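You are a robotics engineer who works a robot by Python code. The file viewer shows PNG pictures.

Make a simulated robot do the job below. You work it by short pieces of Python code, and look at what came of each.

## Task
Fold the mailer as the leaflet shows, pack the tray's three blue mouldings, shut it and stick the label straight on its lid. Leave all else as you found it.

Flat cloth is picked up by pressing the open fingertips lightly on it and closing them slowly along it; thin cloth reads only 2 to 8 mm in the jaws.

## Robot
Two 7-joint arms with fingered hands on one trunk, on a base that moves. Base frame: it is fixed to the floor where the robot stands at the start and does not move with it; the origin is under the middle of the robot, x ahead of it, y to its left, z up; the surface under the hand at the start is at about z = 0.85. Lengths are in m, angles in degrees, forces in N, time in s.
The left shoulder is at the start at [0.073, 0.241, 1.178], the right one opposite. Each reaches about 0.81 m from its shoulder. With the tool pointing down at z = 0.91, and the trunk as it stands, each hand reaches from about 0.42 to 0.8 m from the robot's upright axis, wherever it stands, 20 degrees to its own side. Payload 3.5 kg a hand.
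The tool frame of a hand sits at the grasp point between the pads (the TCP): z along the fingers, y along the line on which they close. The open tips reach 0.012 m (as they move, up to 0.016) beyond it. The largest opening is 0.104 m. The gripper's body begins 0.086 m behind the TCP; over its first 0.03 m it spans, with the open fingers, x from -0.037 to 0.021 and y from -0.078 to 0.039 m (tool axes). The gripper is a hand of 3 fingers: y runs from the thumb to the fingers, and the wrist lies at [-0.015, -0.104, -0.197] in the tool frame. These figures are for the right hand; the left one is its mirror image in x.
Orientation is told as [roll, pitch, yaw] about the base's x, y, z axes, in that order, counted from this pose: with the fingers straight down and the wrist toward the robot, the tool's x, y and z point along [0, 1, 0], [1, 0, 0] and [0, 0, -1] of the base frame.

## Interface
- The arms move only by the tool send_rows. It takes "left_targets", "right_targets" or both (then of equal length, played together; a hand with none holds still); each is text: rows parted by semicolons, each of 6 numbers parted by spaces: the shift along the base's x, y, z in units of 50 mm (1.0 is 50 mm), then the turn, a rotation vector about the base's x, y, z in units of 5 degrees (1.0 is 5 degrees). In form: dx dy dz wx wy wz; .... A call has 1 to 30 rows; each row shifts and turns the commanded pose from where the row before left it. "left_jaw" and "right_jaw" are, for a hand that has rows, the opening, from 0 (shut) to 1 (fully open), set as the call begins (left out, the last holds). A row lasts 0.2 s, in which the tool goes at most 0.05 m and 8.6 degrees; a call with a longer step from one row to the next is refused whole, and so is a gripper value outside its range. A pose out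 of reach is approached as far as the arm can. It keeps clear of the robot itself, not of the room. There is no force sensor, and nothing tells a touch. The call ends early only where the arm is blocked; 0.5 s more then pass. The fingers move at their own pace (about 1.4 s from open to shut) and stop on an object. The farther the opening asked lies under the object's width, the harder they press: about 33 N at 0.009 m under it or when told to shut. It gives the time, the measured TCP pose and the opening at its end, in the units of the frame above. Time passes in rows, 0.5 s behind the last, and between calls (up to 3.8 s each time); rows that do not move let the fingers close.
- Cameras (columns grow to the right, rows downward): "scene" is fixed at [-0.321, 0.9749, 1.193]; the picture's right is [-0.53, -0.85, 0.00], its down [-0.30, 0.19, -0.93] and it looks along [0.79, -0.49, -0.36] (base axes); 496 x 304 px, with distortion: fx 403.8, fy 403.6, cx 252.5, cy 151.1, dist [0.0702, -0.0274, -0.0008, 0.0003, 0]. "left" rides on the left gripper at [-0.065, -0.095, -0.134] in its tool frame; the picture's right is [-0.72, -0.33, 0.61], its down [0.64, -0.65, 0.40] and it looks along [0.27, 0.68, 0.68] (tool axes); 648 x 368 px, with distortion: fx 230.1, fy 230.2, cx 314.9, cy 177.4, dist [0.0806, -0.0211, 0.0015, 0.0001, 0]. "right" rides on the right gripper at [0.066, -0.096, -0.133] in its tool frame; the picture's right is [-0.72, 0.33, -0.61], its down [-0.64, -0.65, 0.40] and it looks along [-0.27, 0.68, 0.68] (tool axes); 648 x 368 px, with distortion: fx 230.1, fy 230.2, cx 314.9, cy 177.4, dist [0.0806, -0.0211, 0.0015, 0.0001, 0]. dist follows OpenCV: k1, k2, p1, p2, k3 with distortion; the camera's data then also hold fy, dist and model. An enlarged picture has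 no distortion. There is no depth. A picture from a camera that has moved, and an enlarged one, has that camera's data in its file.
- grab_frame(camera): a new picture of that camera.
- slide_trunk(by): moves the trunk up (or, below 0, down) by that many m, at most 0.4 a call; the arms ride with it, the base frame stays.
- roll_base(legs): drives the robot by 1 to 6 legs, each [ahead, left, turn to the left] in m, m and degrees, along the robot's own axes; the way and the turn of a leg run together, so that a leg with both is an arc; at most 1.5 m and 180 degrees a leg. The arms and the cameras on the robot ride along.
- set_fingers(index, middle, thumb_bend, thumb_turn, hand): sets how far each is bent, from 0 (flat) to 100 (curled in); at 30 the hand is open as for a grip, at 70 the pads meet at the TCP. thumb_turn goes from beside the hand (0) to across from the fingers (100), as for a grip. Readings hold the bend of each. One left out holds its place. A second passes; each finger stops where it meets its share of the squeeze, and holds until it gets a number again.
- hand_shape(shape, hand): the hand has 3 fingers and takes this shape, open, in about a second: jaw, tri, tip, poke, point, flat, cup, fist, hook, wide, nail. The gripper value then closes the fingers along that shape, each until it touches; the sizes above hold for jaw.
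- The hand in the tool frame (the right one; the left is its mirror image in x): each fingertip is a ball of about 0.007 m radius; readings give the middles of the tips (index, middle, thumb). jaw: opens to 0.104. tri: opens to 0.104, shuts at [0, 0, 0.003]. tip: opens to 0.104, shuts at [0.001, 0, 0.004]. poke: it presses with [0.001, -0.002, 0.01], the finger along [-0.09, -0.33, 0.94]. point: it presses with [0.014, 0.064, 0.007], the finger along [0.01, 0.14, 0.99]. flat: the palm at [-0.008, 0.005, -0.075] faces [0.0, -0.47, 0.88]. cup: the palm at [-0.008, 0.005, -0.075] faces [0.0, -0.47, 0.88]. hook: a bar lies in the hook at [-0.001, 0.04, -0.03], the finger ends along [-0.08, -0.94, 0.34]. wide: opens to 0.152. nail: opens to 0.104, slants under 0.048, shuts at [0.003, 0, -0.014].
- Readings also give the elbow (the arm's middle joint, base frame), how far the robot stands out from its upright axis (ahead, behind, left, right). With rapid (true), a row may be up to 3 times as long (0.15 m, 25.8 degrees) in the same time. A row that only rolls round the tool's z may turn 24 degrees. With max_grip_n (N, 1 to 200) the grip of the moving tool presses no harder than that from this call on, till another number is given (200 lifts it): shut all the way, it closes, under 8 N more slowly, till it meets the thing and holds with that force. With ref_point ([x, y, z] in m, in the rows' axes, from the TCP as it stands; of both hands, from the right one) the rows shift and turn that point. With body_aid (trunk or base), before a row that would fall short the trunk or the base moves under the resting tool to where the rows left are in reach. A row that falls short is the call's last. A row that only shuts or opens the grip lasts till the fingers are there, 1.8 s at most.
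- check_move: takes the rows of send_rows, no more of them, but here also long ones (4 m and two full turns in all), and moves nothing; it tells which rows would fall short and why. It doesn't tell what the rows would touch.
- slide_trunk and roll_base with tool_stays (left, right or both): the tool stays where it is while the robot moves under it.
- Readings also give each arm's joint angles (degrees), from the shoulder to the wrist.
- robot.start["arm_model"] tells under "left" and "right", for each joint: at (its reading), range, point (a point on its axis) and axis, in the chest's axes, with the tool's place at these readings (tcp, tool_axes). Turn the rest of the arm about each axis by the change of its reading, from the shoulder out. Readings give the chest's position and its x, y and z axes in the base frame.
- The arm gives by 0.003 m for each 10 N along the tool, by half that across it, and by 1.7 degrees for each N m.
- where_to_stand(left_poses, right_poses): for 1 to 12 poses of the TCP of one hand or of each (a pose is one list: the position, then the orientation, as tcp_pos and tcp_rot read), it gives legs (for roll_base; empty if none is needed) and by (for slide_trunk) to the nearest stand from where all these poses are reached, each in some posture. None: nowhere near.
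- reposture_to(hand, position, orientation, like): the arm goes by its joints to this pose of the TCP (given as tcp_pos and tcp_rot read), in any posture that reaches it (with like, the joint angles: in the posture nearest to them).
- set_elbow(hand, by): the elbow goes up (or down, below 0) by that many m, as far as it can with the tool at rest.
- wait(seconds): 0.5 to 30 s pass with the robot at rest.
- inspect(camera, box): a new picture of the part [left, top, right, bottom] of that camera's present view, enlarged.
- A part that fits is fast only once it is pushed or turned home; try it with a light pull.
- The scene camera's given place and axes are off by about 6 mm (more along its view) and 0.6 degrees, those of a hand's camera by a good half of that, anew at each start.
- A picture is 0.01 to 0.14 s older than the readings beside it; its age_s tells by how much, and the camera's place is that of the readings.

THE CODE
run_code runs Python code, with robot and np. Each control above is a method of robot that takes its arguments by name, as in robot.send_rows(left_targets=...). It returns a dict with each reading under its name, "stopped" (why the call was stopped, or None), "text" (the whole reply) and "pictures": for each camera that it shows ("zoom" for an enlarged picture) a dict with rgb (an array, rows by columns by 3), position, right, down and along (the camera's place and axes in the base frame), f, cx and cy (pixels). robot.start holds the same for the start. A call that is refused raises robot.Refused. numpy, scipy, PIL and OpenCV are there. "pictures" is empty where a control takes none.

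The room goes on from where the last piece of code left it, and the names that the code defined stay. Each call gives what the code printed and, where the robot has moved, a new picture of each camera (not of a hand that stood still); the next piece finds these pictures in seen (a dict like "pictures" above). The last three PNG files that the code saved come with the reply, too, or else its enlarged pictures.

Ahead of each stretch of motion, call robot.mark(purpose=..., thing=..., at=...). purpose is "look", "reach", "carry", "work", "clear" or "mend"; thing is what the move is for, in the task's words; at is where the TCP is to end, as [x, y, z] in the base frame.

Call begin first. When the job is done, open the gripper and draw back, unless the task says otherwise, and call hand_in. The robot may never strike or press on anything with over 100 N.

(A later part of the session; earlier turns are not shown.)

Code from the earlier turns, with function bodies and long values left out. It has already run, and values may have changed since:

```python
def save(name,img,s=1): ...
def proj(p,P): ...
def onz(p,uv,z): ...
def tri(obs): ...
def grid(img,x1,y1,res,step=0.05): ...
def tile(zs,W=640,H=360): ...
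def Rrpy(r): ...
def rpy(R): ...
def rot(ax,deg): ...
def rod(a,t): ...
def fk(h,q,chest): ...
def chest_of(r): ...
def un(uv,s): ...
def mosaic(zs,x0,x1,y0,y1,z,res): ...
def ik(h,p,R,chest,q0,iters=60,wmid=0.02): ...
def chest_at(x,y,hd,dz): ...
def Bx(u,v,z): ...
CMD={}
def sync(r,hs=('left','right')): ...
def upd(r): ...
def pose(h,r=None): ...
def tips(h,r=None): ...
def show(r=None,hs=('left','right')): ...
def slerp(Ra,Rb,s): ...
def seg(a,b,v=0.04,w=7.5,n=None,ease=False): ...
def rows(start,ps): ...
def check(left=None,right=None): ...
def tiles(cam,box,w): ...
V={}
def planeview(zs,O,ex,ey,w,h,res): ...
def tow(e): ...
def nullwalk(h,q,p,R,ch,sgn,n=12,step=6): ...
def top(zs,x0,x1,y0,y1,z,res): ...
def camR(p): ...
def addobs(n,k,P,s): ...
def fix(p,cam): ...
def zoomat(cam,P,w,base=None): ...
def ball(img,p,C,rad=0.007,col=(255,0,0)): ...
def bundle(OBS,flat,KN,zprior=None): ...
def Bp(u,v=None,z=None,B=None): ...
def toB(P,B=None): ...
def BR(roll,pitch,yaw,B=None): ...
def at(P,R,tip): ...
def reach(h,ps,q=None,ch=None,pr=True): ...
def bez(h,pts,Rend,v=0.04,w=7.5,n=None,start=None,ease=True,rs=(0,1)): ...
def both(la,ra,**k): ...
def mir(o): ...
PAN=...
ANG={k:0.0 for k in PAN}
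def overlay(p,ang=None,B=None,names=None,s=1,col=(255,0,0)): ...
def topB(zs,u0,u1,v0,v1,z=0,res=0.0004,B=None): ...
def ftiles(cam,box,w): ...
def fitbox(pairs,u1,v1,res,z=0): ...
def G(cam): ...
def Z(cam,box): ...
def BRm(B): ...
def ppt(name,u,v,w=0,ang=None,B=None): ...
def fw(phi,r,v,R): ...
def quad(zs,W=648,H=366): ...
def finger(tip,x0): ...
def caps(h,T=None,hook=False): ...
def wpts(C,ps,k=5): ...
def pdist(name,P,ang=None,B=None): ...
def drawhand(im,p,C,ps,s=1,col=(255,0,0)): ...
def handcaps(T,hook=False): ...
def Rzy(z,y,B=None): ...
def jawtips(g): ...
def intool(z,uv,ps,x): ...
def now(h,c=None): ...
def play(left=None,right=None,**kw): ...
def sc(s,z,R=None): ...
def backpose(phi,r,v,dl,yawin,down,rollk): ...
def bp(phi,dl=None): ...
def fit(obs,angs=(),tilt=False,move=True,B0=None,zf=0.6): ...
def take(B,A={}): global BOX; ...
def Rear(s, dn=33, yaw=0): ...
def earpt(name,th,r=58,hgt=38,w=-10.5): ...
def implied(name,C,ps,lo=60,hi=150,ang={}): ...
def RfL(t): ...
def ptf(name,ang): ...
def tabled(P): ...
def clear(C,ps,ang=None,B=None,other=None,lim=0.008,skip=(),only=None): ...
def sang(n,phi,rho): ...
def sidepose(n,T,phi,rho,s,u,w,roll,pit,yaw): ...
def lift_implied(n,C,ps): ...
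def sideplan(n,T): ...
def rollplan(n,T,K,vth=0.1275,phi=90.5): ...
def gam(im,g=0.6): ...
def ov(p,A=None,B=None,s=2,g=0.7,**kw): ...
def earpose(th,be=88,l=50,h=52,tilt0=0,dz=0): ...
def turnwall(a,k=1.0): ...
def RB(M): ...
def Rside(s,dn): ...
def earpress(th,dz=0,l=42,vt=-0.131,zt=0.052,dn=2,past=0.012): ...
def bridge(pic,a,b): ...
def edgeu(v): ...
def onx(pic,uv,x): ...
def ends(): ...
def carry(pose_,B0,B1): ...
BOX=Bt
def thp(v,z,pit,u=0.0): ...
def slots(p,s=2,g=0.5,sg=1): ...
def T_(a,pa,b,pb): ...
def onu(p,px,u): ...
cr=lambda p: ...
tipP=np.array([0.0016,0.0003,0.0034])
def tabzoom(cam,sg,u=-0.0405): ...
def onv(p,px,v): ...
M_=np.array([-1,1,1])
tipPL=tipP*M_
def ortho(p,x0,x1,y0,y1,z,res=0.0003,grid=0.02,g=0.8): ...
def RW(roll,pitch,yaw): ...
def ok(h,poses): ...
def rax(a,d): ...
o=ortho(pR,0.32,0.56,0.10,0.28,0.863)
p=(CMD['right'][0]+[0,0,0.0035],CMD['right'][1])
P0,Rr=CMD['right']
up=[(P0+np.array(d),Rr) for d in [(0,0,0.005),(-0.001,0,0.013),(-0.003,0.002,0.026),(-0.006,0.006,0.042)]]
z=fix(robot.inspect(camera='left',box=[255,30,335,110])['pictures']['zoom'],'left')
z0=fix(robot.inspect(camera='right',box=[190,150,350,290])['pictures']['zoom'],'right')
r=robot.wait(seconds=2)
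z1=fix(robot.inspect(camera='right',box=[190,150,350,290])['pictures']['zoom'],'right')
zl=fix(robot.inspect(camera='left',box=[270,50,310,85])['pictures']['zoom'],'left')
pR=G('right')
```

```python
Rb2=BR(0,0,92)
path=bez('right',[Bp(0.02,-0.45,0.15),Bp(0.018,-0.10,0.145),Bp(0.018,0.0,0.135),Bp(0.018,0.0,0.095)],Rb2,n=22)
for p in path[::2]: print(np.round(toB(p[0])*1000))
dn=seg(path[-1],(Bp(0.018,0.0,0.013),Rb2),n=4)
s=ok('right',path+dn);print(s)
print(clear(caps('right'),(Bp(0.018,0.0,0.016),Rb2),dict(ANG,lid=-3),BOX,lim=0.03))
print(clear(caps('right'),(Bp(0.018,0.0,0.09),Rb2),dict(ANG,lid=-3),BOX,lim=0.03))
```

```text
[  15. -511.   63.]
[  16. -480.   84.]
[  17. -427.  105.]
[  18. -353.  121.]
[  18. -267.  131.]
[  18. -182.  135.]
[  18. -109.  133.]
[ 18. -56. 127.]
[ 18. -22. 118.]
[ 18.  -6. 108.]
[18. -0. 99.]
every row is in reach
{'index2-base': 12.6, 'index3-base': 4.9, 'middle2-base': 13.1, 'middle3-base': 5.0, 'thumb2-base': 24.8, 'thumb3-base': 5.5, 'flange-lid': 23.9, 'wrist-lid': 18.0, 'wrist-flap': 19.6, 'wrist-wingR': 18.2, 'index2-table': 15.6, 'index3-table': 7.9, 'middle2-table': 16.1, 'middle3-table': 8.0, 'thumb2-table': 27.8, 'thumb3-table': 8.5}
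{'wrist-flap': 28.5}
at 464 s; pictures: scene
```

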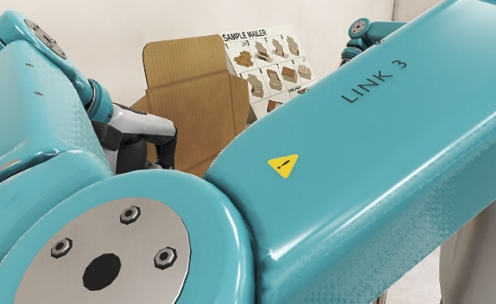

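```python
Rb2=BR(-1,0,90)
robot.mark(purpose='carry',thing='blue moulding (cover)',at=list(map(float,Bp(0.015,0.0,0.013))))
path=bez('right',[Bp(0.018,-0.45,0.15),Bp(0.015,-0.10,0.145),Bp(0.015,0.0,0.135),Bp(0.015,0.0,0.085)],Rb2,n=22)
play(right=path)
pR=G('right');save('r.png',ov(pR,g=0.55),1)
z=fix(robot.inspect(camera='left',box=[260,90,400,220])['pictures']['zoom'],'left')
save('z.png',gam(z['rgb'],0.6),1)
```

```text
t 468.5 stopped None
right [0.2456 0.6643 0.9405] [ -1.5   0.2 116.8] err mm [1.2 2.  2.5] deg [ 0.  -0.5  0.2] gap 0.0 jaw [70.0, 71.0, 70.0, 100.0]
   q [68.6, 5.8, -59.9, 75.7, 76.0, -75.5, -38.4] tips [[0.0057, 0.004, 0.0046], [-0.0105, 0.003, 0.0046], [-0.0005, -0.0071, 0.0027]]
at 469 s; pictures: scene, right, r.png, z.png
```

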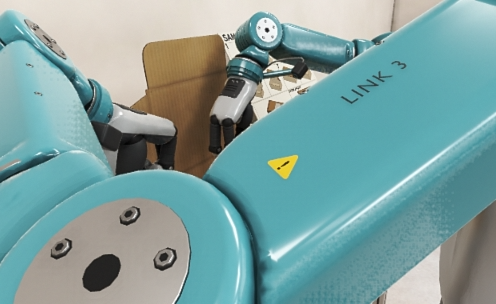

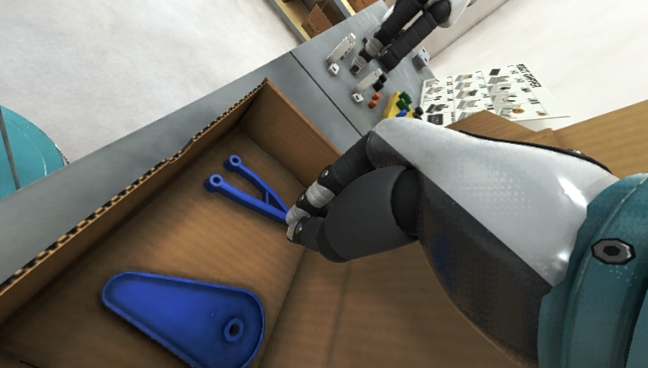

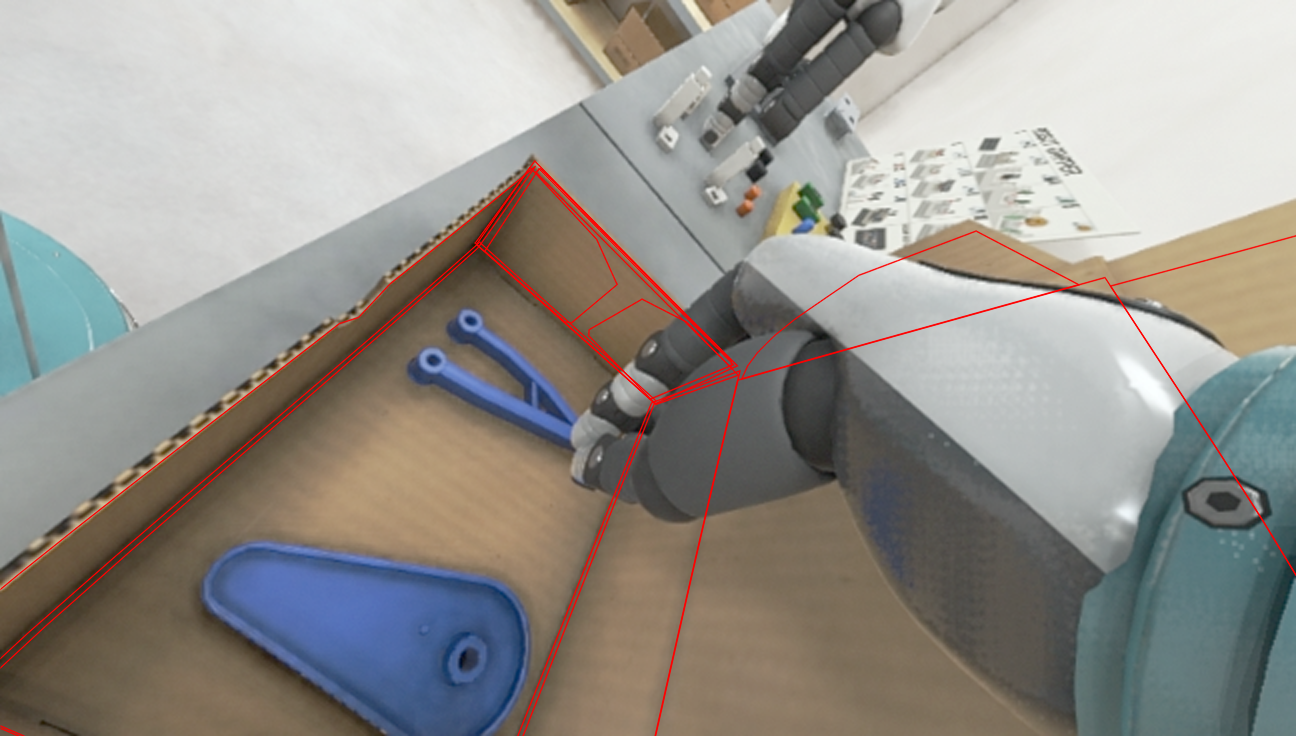

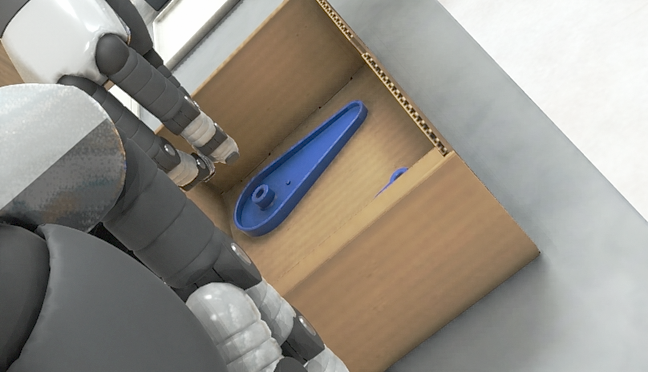

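```python
for nm,px,zz in [('cov tip',(208,580),0.862),('cov L1',(255,545),0.862),('cov L2',(485,578),0.862),('cov back',(528,660),0.862),('cov R',(385,735),0.862),('cov R2',(225,635),0.862),('fork R',(430,360),0.868),('fork L',(469,320),0.868),('fork mid',(570,440),0.864)]:
    print(nm,np.round(toB(onz(pR,un(px,2),zz)[0])*1000))
z=fix(robot.inspect(camera='right',box=[80,250,290,368])['pictures']['zoom'],'right')
save('z.png',gam(z['rgb'],0.55),1)
# lever from the two stored views
o=ortho(V['covR'],0.33,0.43,0.11,0.26,0.8665,res=0.0002,grid=0.01)
save('o.png',o,1)
```

```text
cov tip [-53. -72.   9.]
cov L1 [-50. -59.   9.]
cov L2 [ 26. -32.   9.]
cov back [ 61. -48.   9.]
cov R [ 22. -86.   9.]
cov R2 [-38. -81.   9.]
fork R [-51.  29.  15.]
fork L [-50.  59.  15.]
fork mid [30. 44. 11.]
Traceback (most recent call last):
  File "code256", line 6, in <module>
    o=ortho(V['covR'],0.33,0.43,0.11,0.26,0.8665,res=0.0002,grid=0.01)
  File "code231", line 11, in ortho
    i=int(round((x1-x)/res)); img[i,::4]=(255,0,0); cv2.putText(img,'%.2f'%x,(2,i-2),0,0.45,(200,0,0),1)
                              ~~~^^^^^^^
IndexError: index 500 is out of bounds for axis 0 with size 500
at 469 s; pictures: z.png
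```

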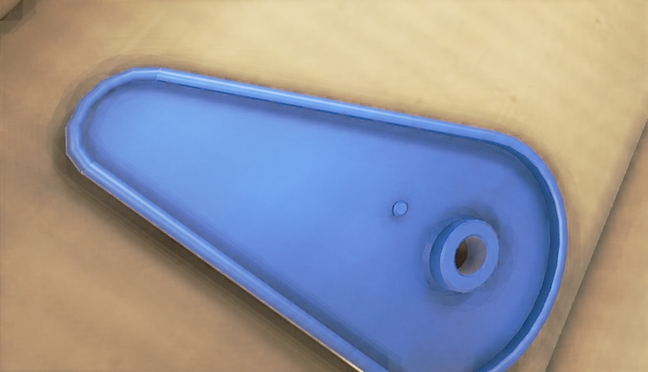

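```python
Rl=RW(0,0,13)
Pl=np.array([0.372,0.187,0.865])
robot.mark(purpose='reach',thing='blue moulding (lever)',at=list(map(float,Pl)))
go=bez('right',[Bp(0.0,-0.02,0.125),Bp(-0.03,-0.2,0.135),Pl+[0,0.01,0.11],Pl+[0,0,0.045]],Rl,n=19,rs=(0.1,1))
for p in go[::2]: print(np.round(toB(p[0])*1000),np.round(rpy(p[1])))
s=ok('right',go+seg(go[-1],(Pl,Rl),n=2));print(s)
if s.startswith('every'):
    play(right=go,right_jaw=0.48,max_grip_n=22)
    pR=G('right');save('r.png',gam(pR['rgb'],0.8),2)
    save('o.png',ortho(pR,0.32,0.441,0.11,0.261,0.8665,res=0.0002,grid=0.02),1)
```

```text
[13. -3. 90.] [ -1.   0. 117.]
[  7. -21. 101.] [ -1.  -0. 115.]
[ -2. -59. 111.] [ -1.  -0. 103.]
[ -15. -122.  119.] [-1. -0. 89.]
[ -31. -206.  122.] [-1. -0. 74.]
[ -48. -297.  118.] [-0. -0. 59.]
[ -63. -380.  107.] [-0. -0. 45.]
[ -75. -440.   91.] [-0. -0. 32.]
[ -81. -473.   73.] [-0. -0. 21.]
[ -84. -482.   57.] [ 0.  0. 13.]
every row is in reach
t 472.9 stopped None
right [0.3732 0.1872 0.9136] [-0.2  0.4 13. ] err mm [1.2 0.2 3.6] deg [-0.3  0.3  0. ] gap 0.0491 jaw [51.0, 51.0, 51.0, 100.0]
   q [25.5, 90.1, -39.2, 122.3, 46.2, -48.8, 58.9] tips [[0.0056, 0.0317, 0.0039], [-0.011, 0.0318, 0.0034], [-0.0001, -0.0329, 0.0034]]
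Traceback (most recent call last):
  File "code257", line 10, in <module>
    save('o.png',ortho(pR,0.32,0.441,0.11,0.261,0.8665,res=0.0002,grid=0.02),1)
                 ~~~~~^^^^^^^^^^^^^^^^^^^^^^^^^^^^^^^^^^^^^^^^^^^^^^^^^^^^^^
  File "code231", line 11, in ortho
    i=int(round((x1-x)/res)); img[i,::4]=(255,0,0); cv2.putText(img,'%.2f'%x,(2,i-2),0,0.45,(200,0,0),1)
                              ~~~^^^^^^^
IndexError: index 605 is out of bounds for axis 0 with size 605
at 473 s; pictures: scene, right, r.png
```

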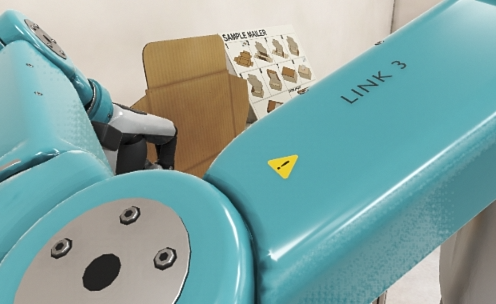

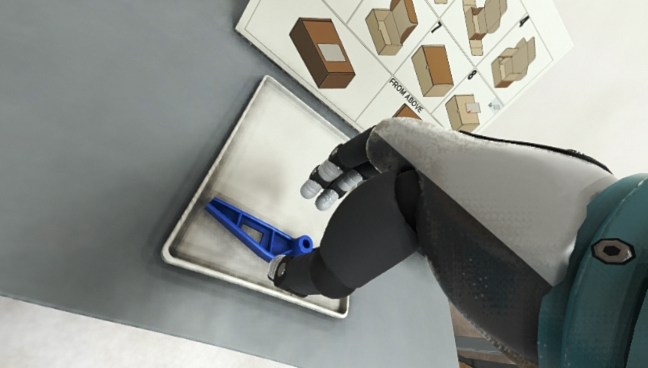

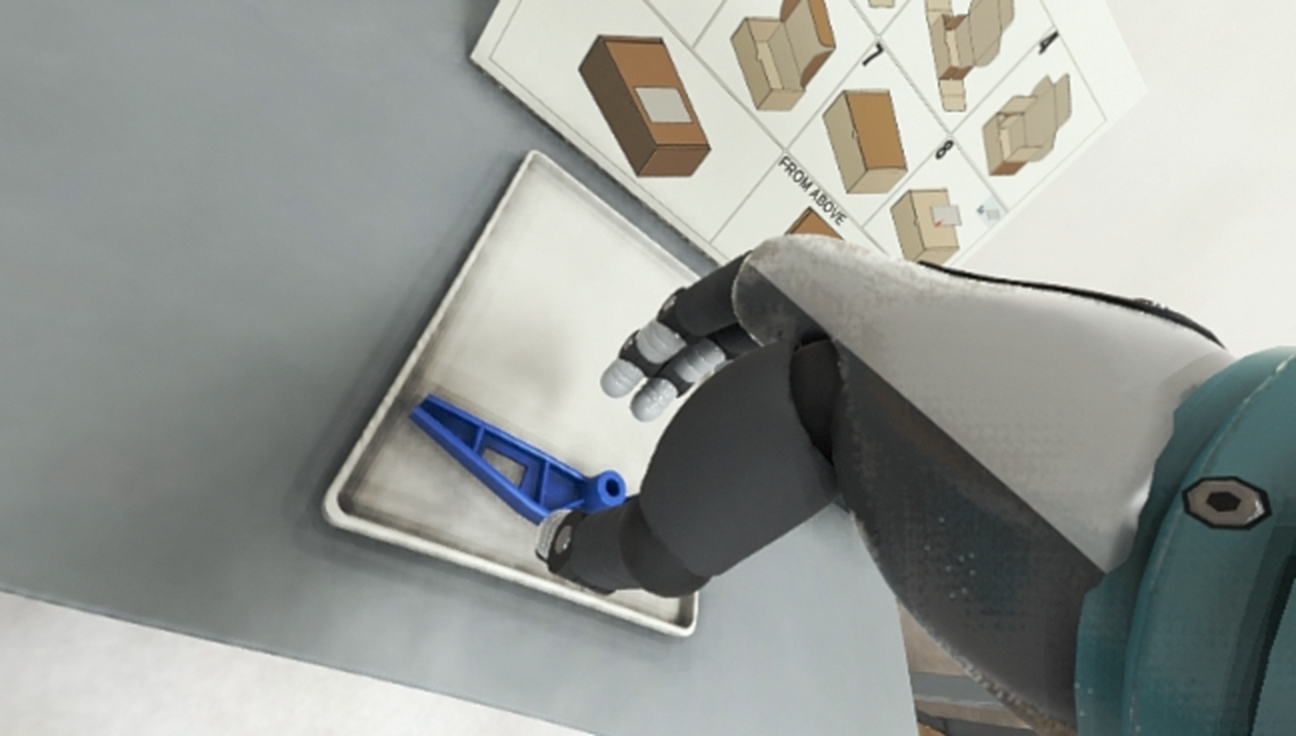

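```python
o1=ortho(pR,0.3205,0.441,0.1105,0.261,0.866,res=0.00025,grid=0.02)
o2=ortho(V['covR'],0.3205,0.441,0.1105,0.261,0.866,res=0.00025,grid=0.02)
save('o.png',np.hstack([o1,o2]),1)
for px in [(335,515),(450,562),(560,600),(680,632)]:
    print('rim',onz(pR,un(px,2),0.860))
print(tri([(pR,un((609,487),2)),(V['covR'],un((335,319),2))]))
print(tri([(pR,un((431,396),2)),(V['covR'],un((459,221),2))]))
```

```text
rim [[0.3163 0.2305 0.86  ]]
rim [[0.331  0.1913 0.86  ]]
rim [[0.3506 0.1472 0.86  ]]
rim [[0.3816 0.0888 0.86  ]]
(array([0.3902, 0.1621, 0.8759]), [array([0.2, 3.3]), array([5.1, 0.8])])
(array([0.3631, 0.2419, 0.8629]), [array([-0.4,  3.8]), array([3.4, 0.6])])
at 473 s; pictures: o.png
```

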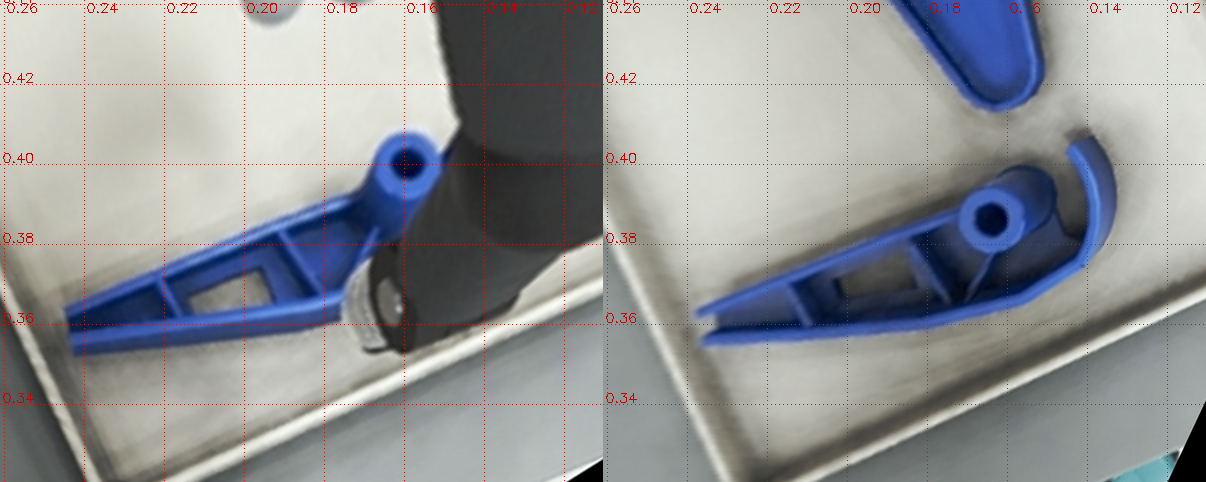

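```python
Pl=np.array([0.3738,0.1888,0.8628])
robot.mark(purpose='reach',thing='blue moulding (lever)',at=list(map(float,Pl)))
ps=bez('right',[Pl+[0,0,0.02],Pl],Rl,n=4)
play(right=ps,right_jaw=0.37)
print(tips('right'))
play(right=[CMD['right']],right_jaw=0,max_grip_n=22)
print(tips('right'))
pR=G('right');save('r.png',gam(pR['rgb'],0.8),2)
```

```text
t 474.1 stopped None
right [0.3752 0.1889 0.8676] [-0.2  0.3 13.2] err mm [1.4 0.1 4.8] deg [-0.3  0.2  0.2] gap 0.0378 jaw [56.0, 55.0, 56.0, 100.0]
   q [22.5, 83.9, -41.7, 117.6, 38.0, -46.5, 60.6] tips [[0.0056, 0.0254, 0.0041], [-0.0108, 0.0255, 0.0043], [-0.0004, -0.0273, 0.0028]]
[[0.3986 0.2001 0.8633]
 [0.4025 0.1842 0.8632]
 [0.3487 0.1823 0.8649]]
t 474.9 stopped None
right [0.3751 0.1891 0.8678] [-0.2  0.3 13.2] err mm [1.3 0.3 5. ] deg [-0.3  0.2  0.2] gap 0.0245 jaw [60.0, 61.0, 60.0, 100.0]
   q [22.5, 83.9, -41.7, 117.7, 38.1, -46.6, 60.6] tips [[0.0061, 0.0193, 0.0044], [-0.0109, 0.0182, 0.004], [-0.0003, -0.0202, 0.0032]]
[[0.3925 0.1994 0.8633]
 [0.3953 0.1826 0.8637]
 [0.3555 0.1842 0.8647]]
at 475 s; pictures: scene, right, r.png
```

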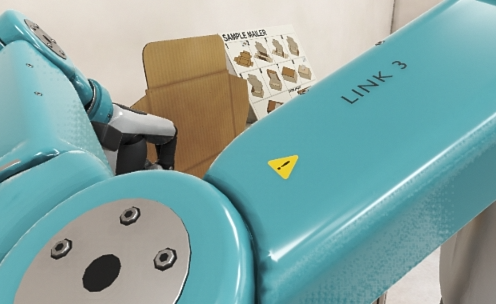

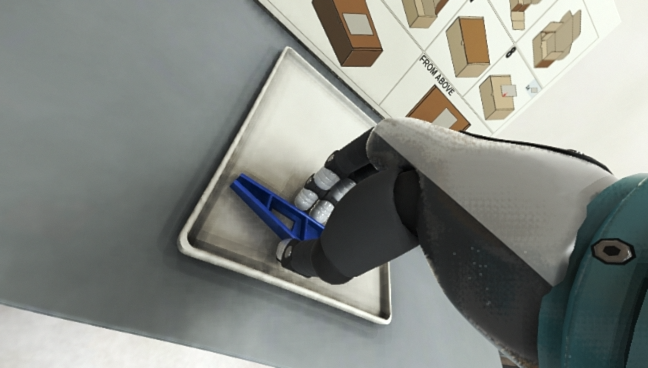

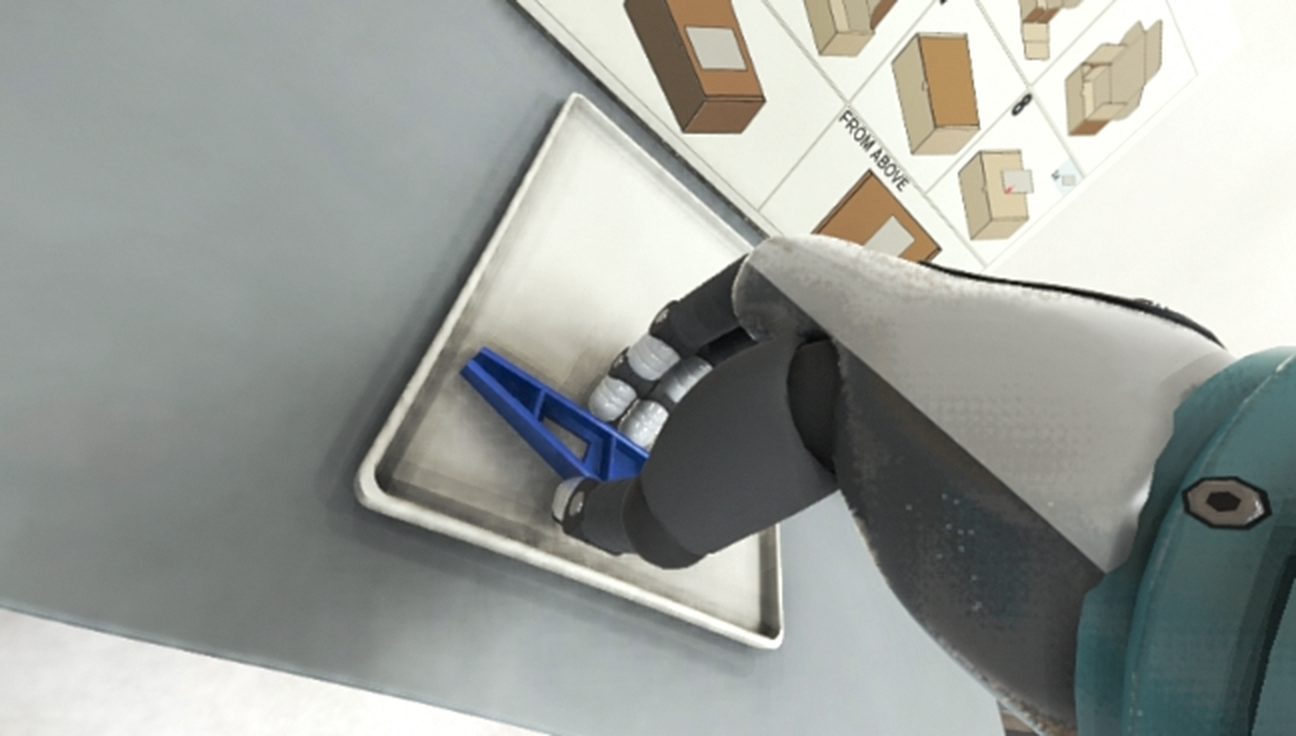

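```python
robot.mark(purpose='carry',thing='blue moulding (lever)',at=list(map(float,Bp(0.005,-0.003,0.012))))
P0,Rr=CMD['right']
up=[(P0+np.array(d),Rr) for d in [(0,0,0.006),(0,0,0.016),(0,0.002,0.03),(0,0.005,0.045)]]
play(right=up)
z1=fix(robot.inspect(camera='right',box=[220,160,350,270])['pictures']['zoom'],'right')
pL=G('left');c=proj(pL,pose('right')[0]);c=np.ravel(c);print(c)
zl=fix(robot.inspect(camera='left',box=[int(c[0])-20,int(c[1])-17,int(c[0])+20,int(c[1])+17])['pictures']['zoom'],'left')
save('z.png',np.hstack([gam(z1['rgb'],0.7),gam(zl['rgb'],0.7)]),1)
```

```text
t 476.1 stopped None
right [0.3741 0.1941 0.9104] [-0.2  0.3 13.2] err mm [0.3 0.3 2.6] deg [-0.3  0.2  0.2] gap 0.0185 jaw [64.0, 63.0, 62.0, 100.0]
   q [25.7, 87.7, -38.7, 122.1, 45.1, -50.8, 58.6] tips [[0.0049, 0.0149, 0.0025], [-0.0098, 0.0169, 0.0041], [0.0007, -0.0176, 0.0033]]
[300.4175  51.9017]
at 476 s; pictures: scene, right, z.png
```

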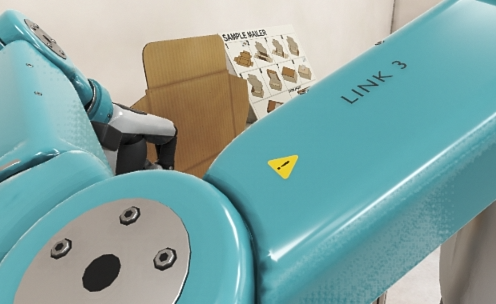

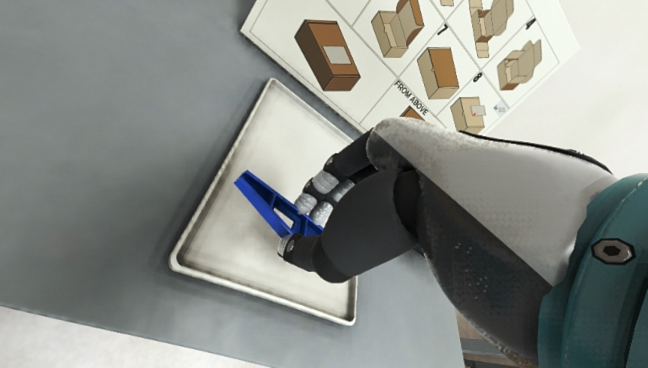

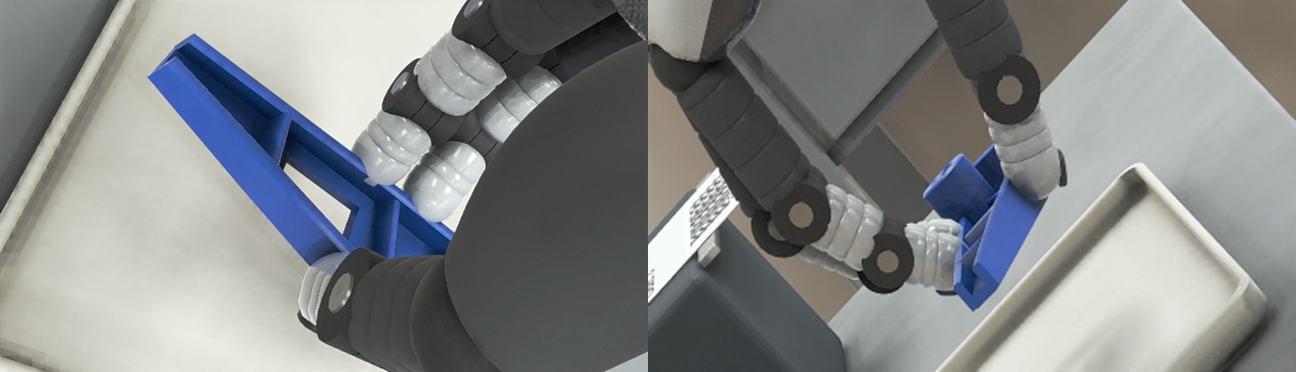

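```python
Rb2=BR(0,0,90)
path=bez('right',[Bp(-0.04,-0.42,0.10),Bp(0.0,-0.17,0.125),Bp(0.003,-0.003,0.14),Bp(0.003,-0.003,0.075)],Rb2,n=20,rs=(0,0.72))
for p in path[::2]: print(np.round(toB(p[0])*1000),np.round(rpy(p[1])))
s=ok('right',path);print(s)
if s.startswith('every'):
    play(right=path)
    pR=G('right');save('r.png',ov(pR,g=0.55),1)
    z=fix(robot.inspect(camera='left',box=[260,90,400,220])['pictures']['zoom'],'left')
    save('z.png',gam(z['rgb'],0.6),1)
```

```text
[ -74. -469.   60.] [ 0.  0. 17.]
[ -63. -441.   73.] [ 0.  0. 28.]
[ -48. -392.   87.] [ 0.  0. 42.]
[ -33. -322.  100.] [ 0.  0. 58.]
[ -20. -241.  111.] [ 0.  0. 76.]
[  -9. -160.  117.] [ 0.  0. 94.]
[ -2. -90. 117.] [  0.   0. 111.]
[  1. -41. 110.] [  0.   0. 117.]
[  3. -14.  97.] [  0.   0. 117.]
[ 3. -4. 82.] [  0.   0. 117.]
every row is in reach
t 481.7 stopped None
right [0.2357 0.6564 0.9308] [ -0.3   0.2 116.6] err mm [0.7 2.1 2.8] deg [-0.  -0.4  0. ] gap 0.0183 jaw [64.0, 63.0, 62.0, 100.0]
   q [67.3, 7.2, -60.8, 78.2, 76.3, -75.3, -36.8] tips [[0.0073, 0.0152, 0.004], [-0.011, 0.0174, 0.0034], [-0.0001, -0.0172, 0.0029]]
at 482 s; pictures: scene, right, r.png, z.png
```

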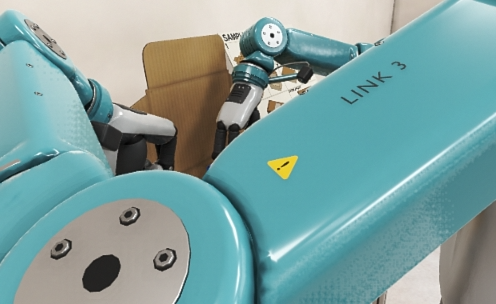

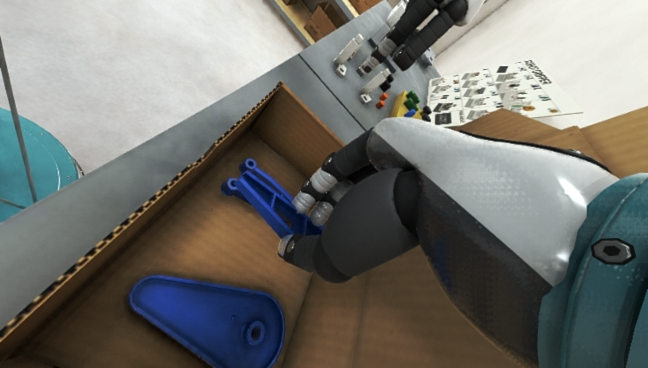

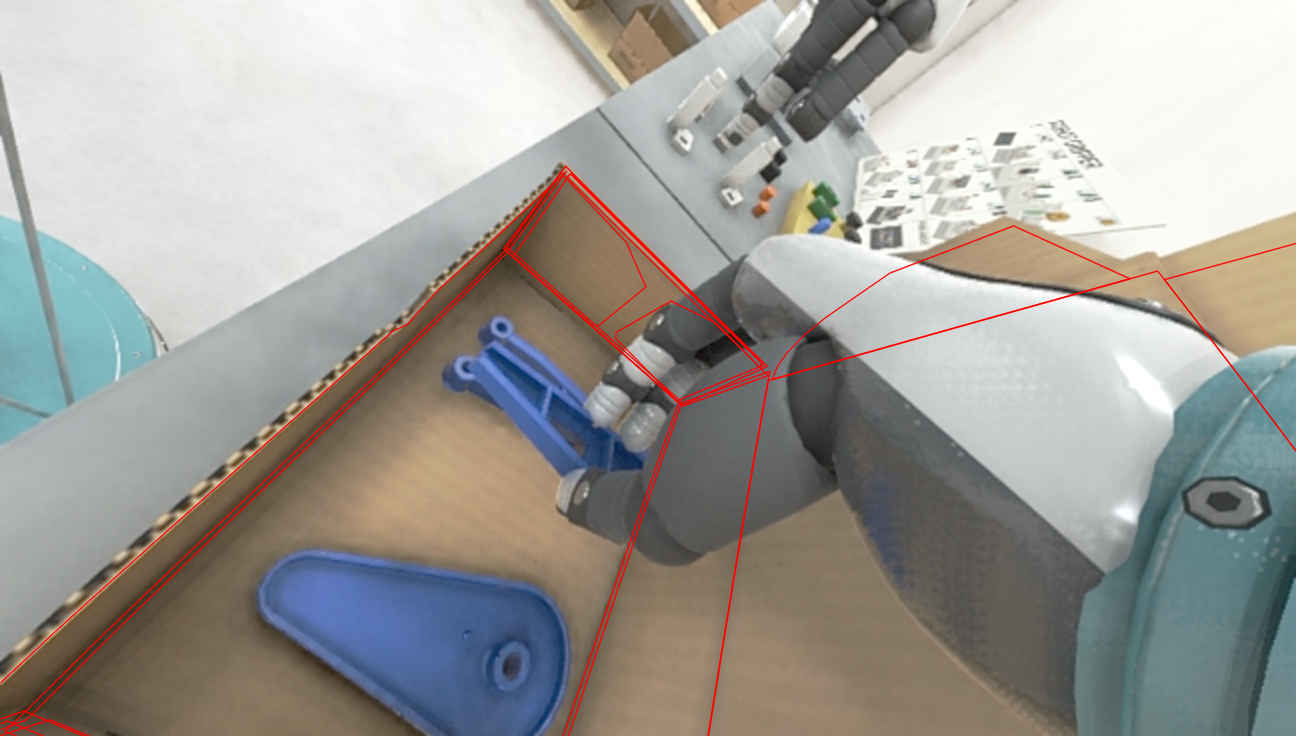

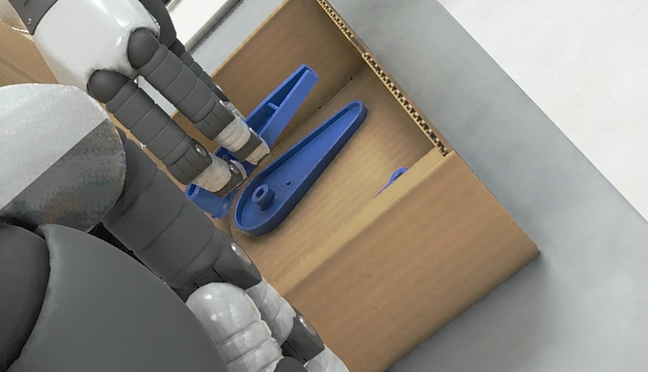

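```python
dn=bez('right',[Bp(0.005,-0.007,0.04),Bp(0.005,-0.007,0.0135)],Rb2,n=5)
play(right=dn)
print(toB(pose('right')[0]))
robot.mark(purpose='clear',thing='blue moulding (lever)',at=list(map(float,Bp(-0.005,-0.015,0.11))))
cur=CMD['right']
up=[cur]+bez('right',[Bp(0.005,-0.007,0.06),Bp(0.0,-0.008,0.09),Bp(-0.008,-0.015,0.115)],Rb2,n=4,ease=False)
play(right=up,right_jaw=0.36)
pR=G('right');save('r.png',ov(pR,g=0.55),1)
pL=G('left');save('l.png',ov(pL,g=0.7),1)
```

```text
t 483.2 stopped None
right [0.2388 0.6548 0.8708] [ -0.5   0.1 116.7] err mm [0.2 3.2 4.3] deg [ 0.1 -0.5  0.1] gap 0.0077 jaw [71.0, 70.0, 68.0, 100.0]
   q [62.8, 7.0, -63.6, 72.7, 75.3, -69.1, -43.3] tips [[0.0066, 0.0069, 0.0034], [-0.0108, 0.0083, 0.0031], [0.0004, -0.0039, 0.0002]]
[ 0.0067 -0.0042  0.0178]
t 485.2 stopped None
right [0.2314 0.6393 0.9718] [ -0.2   0.3 116.6] err mm [0.9 0.7 3.8] deg [-0.2 -0.3  0. ] gap 0.0404 jaw [56.0, 55.0, 54.0, 100.0]
   q [69.7, 10.3, -59.1, 85.2, 78.4, -79.0, -31.8] tips [[0.0051, 0.0265, 0.0032], [-0.011, 0.0257, 0.0032], [-0.0005, -0.0268, 0.0023]]
at 485 s; pictures: scene, right, r.png, l.png
```

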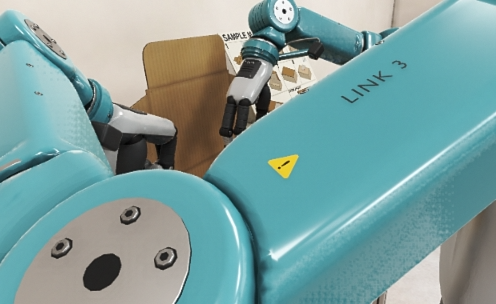

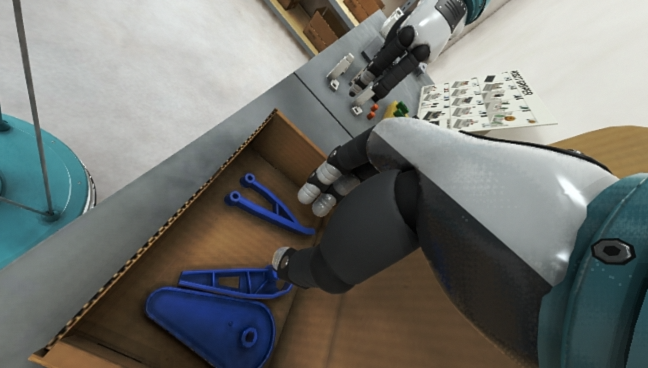

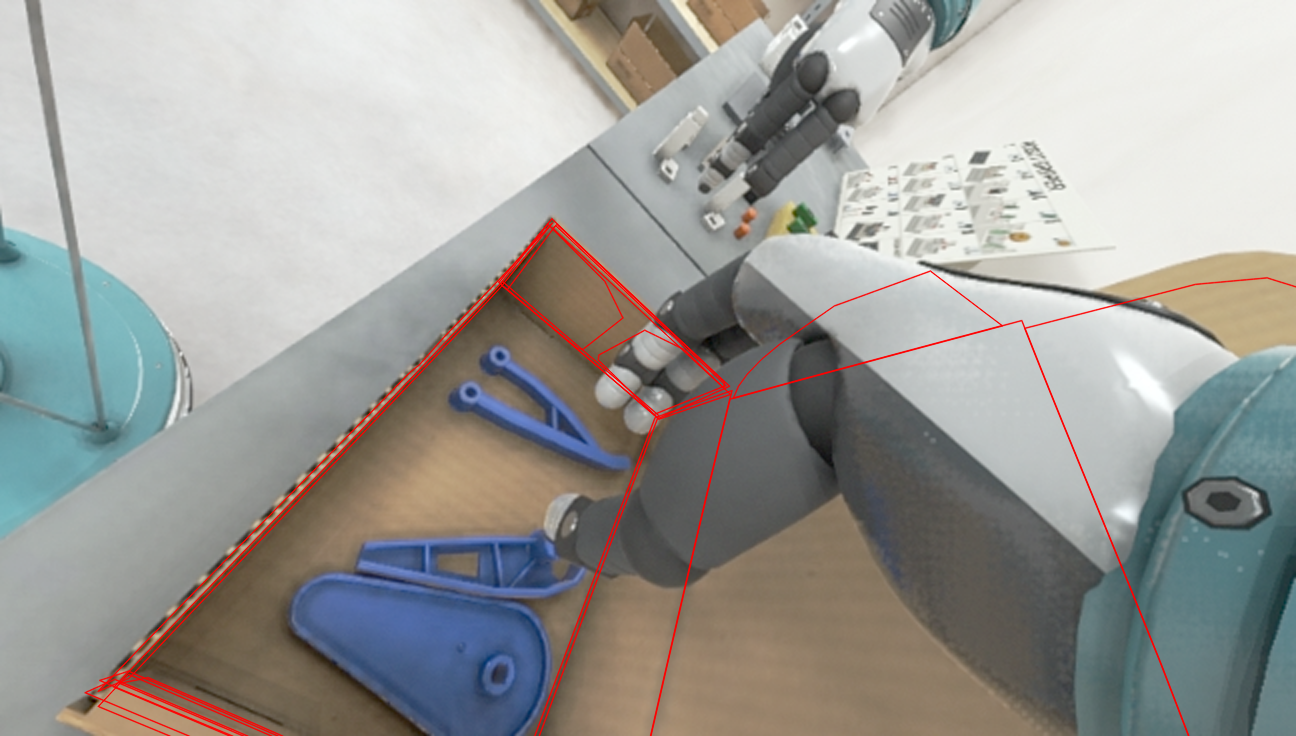

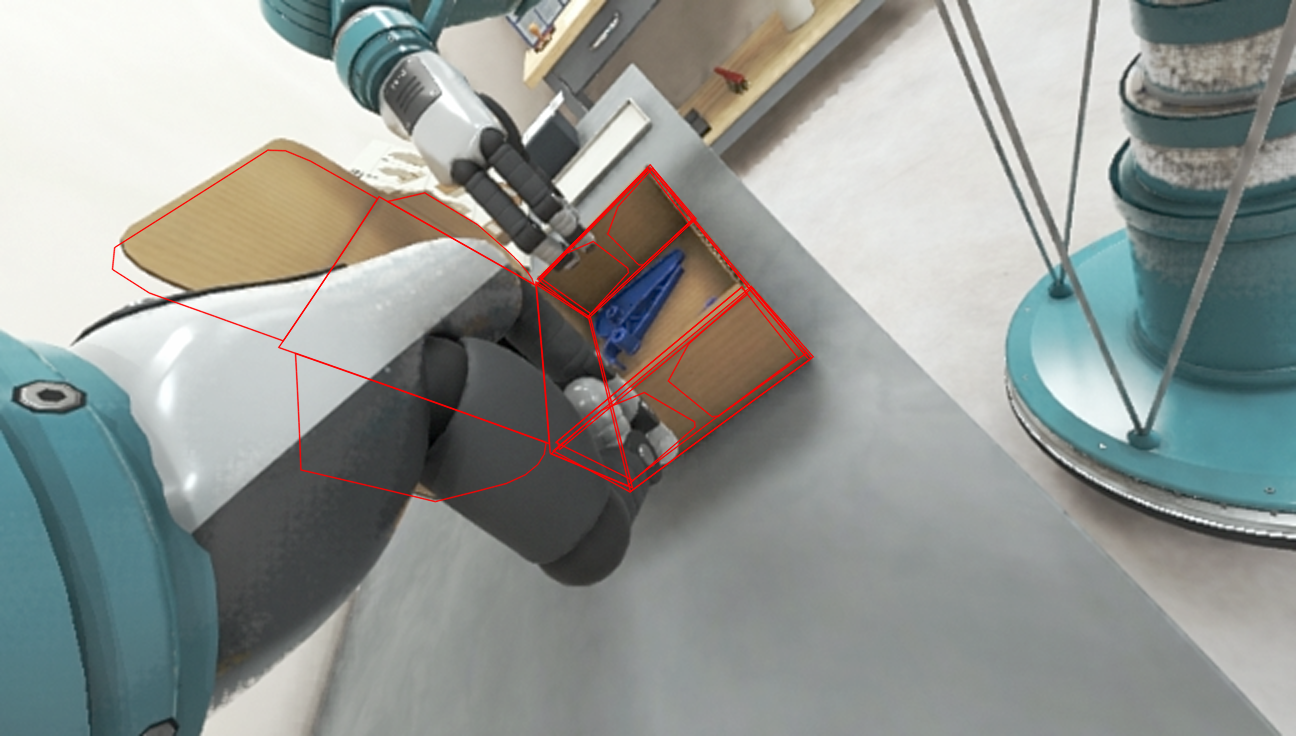

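```python
for nm,px,zz in [('cov tip',(292,610),0.862),('cov back',(549,670),0.862),('cov R',(420,733),0.862),('lever tip',(362,545),0.863),('lever hook',(585,570),0.866),('fork R',(455,402),0.86),('fork L',(484,365),0.86),('fork end',(628,462),0.864)]:
    print(nm,np.round(toB(onz(pR,un(px,2),zz)[0])*1000))
z1=fix(robot.inspect(camera='right',box=[15,290,155,368])['pictures']['zoom'],'right')
z2=fix(robot.inspect(camera='right',box=[220,95,360,215])['pictures']['zoom'],'right')
z3=fix(robot.inspect(camera='left',box=[255,70,415,250])['pictures']['zoom'],'left')
save('z1.png',ov(z1,g=0.55),1);save('z2.png',ov(z2,g=0.55),1);save('z3.png',ov(z3,g=0.6),1)
```

```text
cov tip [-49. -83.   9.]
cov back [ 64. -59.   9.]
cov R [ 20. -98.   9.]
lever tip [-43. -55.  10.]
lever hook [ 60. -14.  13.]
fork R [-51.  23.   7.]
fork L [-51.  53.   7.]
fork end [61. 60. 11.]
at 485 s; pictures: z1.png, z2.png, z3.png
```

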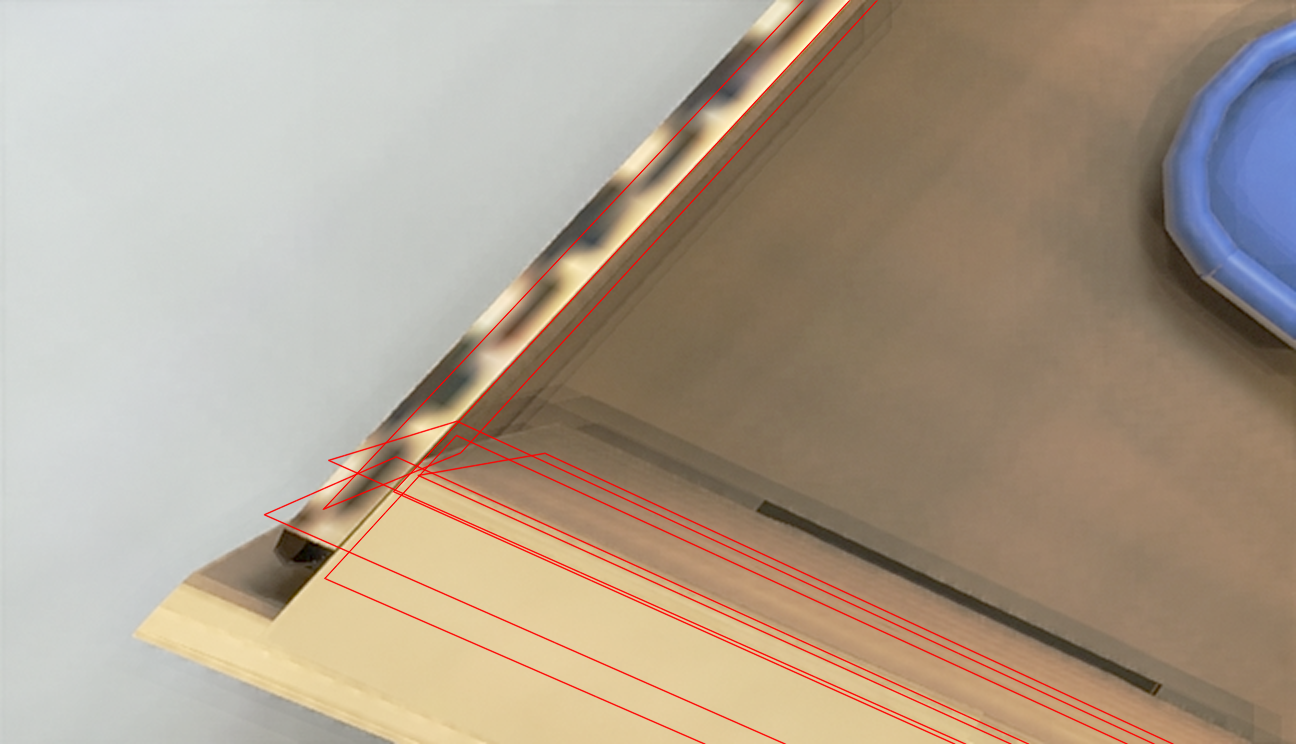

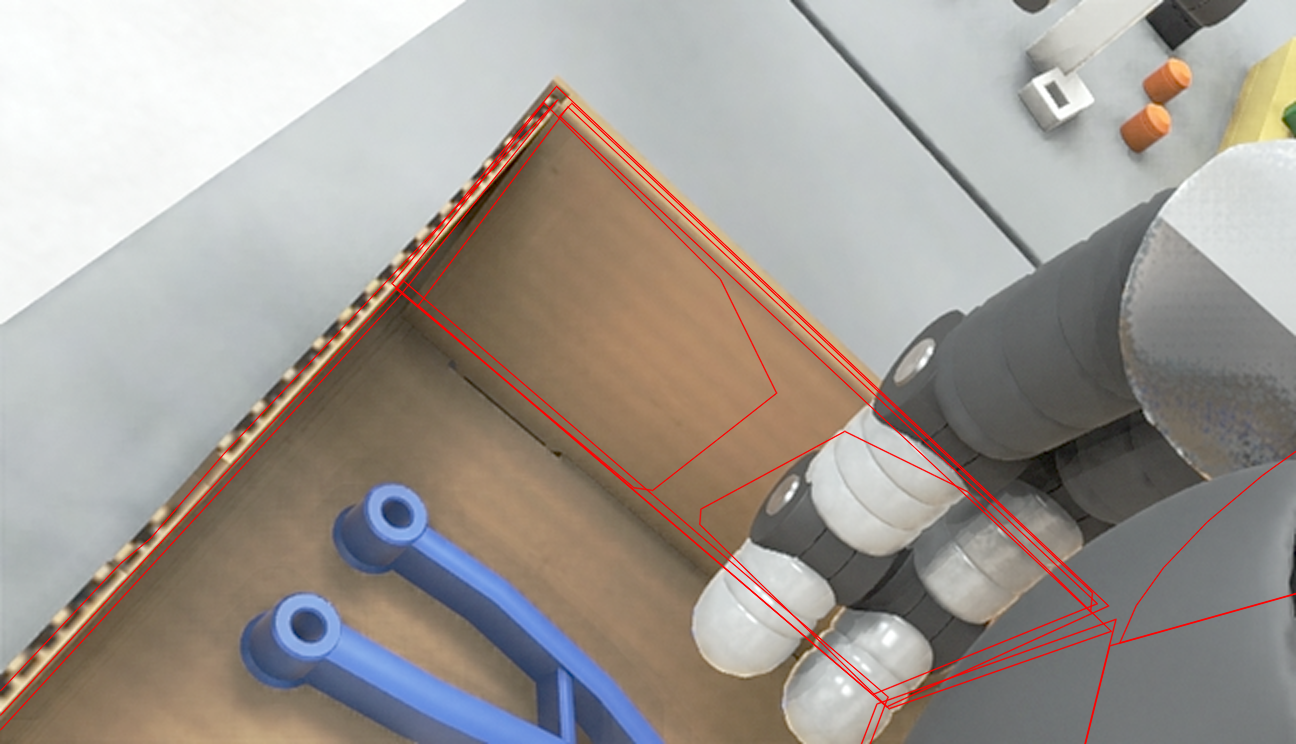

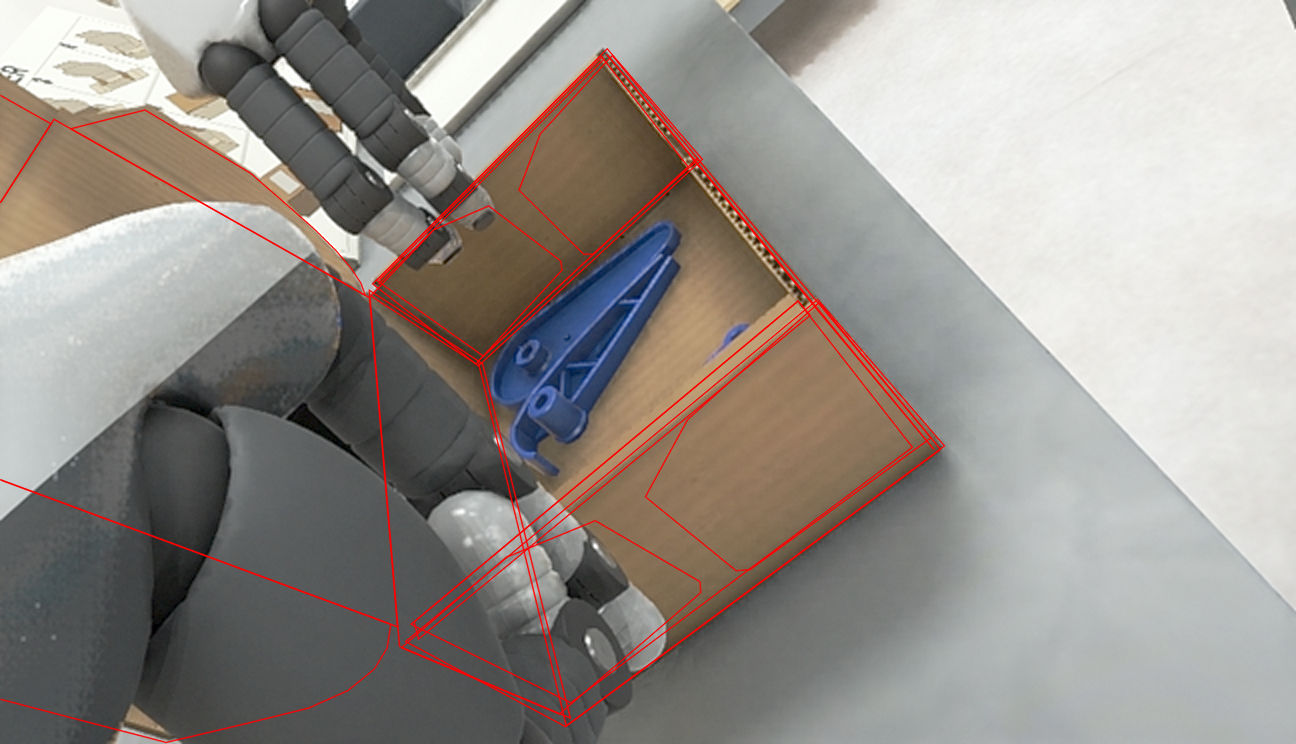

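```python
zs=fix(robot.inspect(camera='scene',box=[100,20,280,200])['pictures']['zoom'],'scene')
zl=fix(robot.inspect(camera='left',box=[50,55,280,185])['pictures']['zoom'],'left')
zr=fix(robot.inspect(camera='right',box=[400,100,648,240])['pictures']['zoom'],'right')
save('z1.png',ov(zs,g=0.8),1);save('z2.png',ov(zl,g=0.8),1);save('z3.png',ov(zr,g=0.7),1)
for k in ('lid','flap','wingL','wingR','back'): print(k,PAN[k])
print(tipP,tipPL,M_)
```

```text
lid ('back', (149.5, 0), (0, -1), [(149.5, -107.5), (298.7, -107.5), (298.7, 107.5), (149.5, 107.5)])
flap ('lid', (298.7, 0), (0, -1), [(298.7, -102), (346, -102), (360, -96), (366, -82), (366, 82), (360, 96), (346, 102), (298.7, 102)])
wingL ('lid', (0, 107.5), (1, 0), [(152, 107.5), (154, 118), (159, 128), (168, 139), (180, 149), (198, 160), (216, 170.7), (270, 170.7), (292, 107.5)])
wingR ('lid', (0, -107.5), (-1, 0), [(152, -107.5), (154, -118), (159, -128), (168, -139), (180, -149), (198, -160), (216, -170.7), (270, -170.7), (292, -107.5)])
back ('base', (76.5, 0), (0, -1), [(76.5, -115.5), (149.5, -115.5), (149.5, 115.5), (76.5, 115.5)])
[0.0016 0.0003 0.0034] [-0.0016  0.0003  0.0034] [-1  1  1]
at 485 s; pictures: z1.png, z2.png, z3.png
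```

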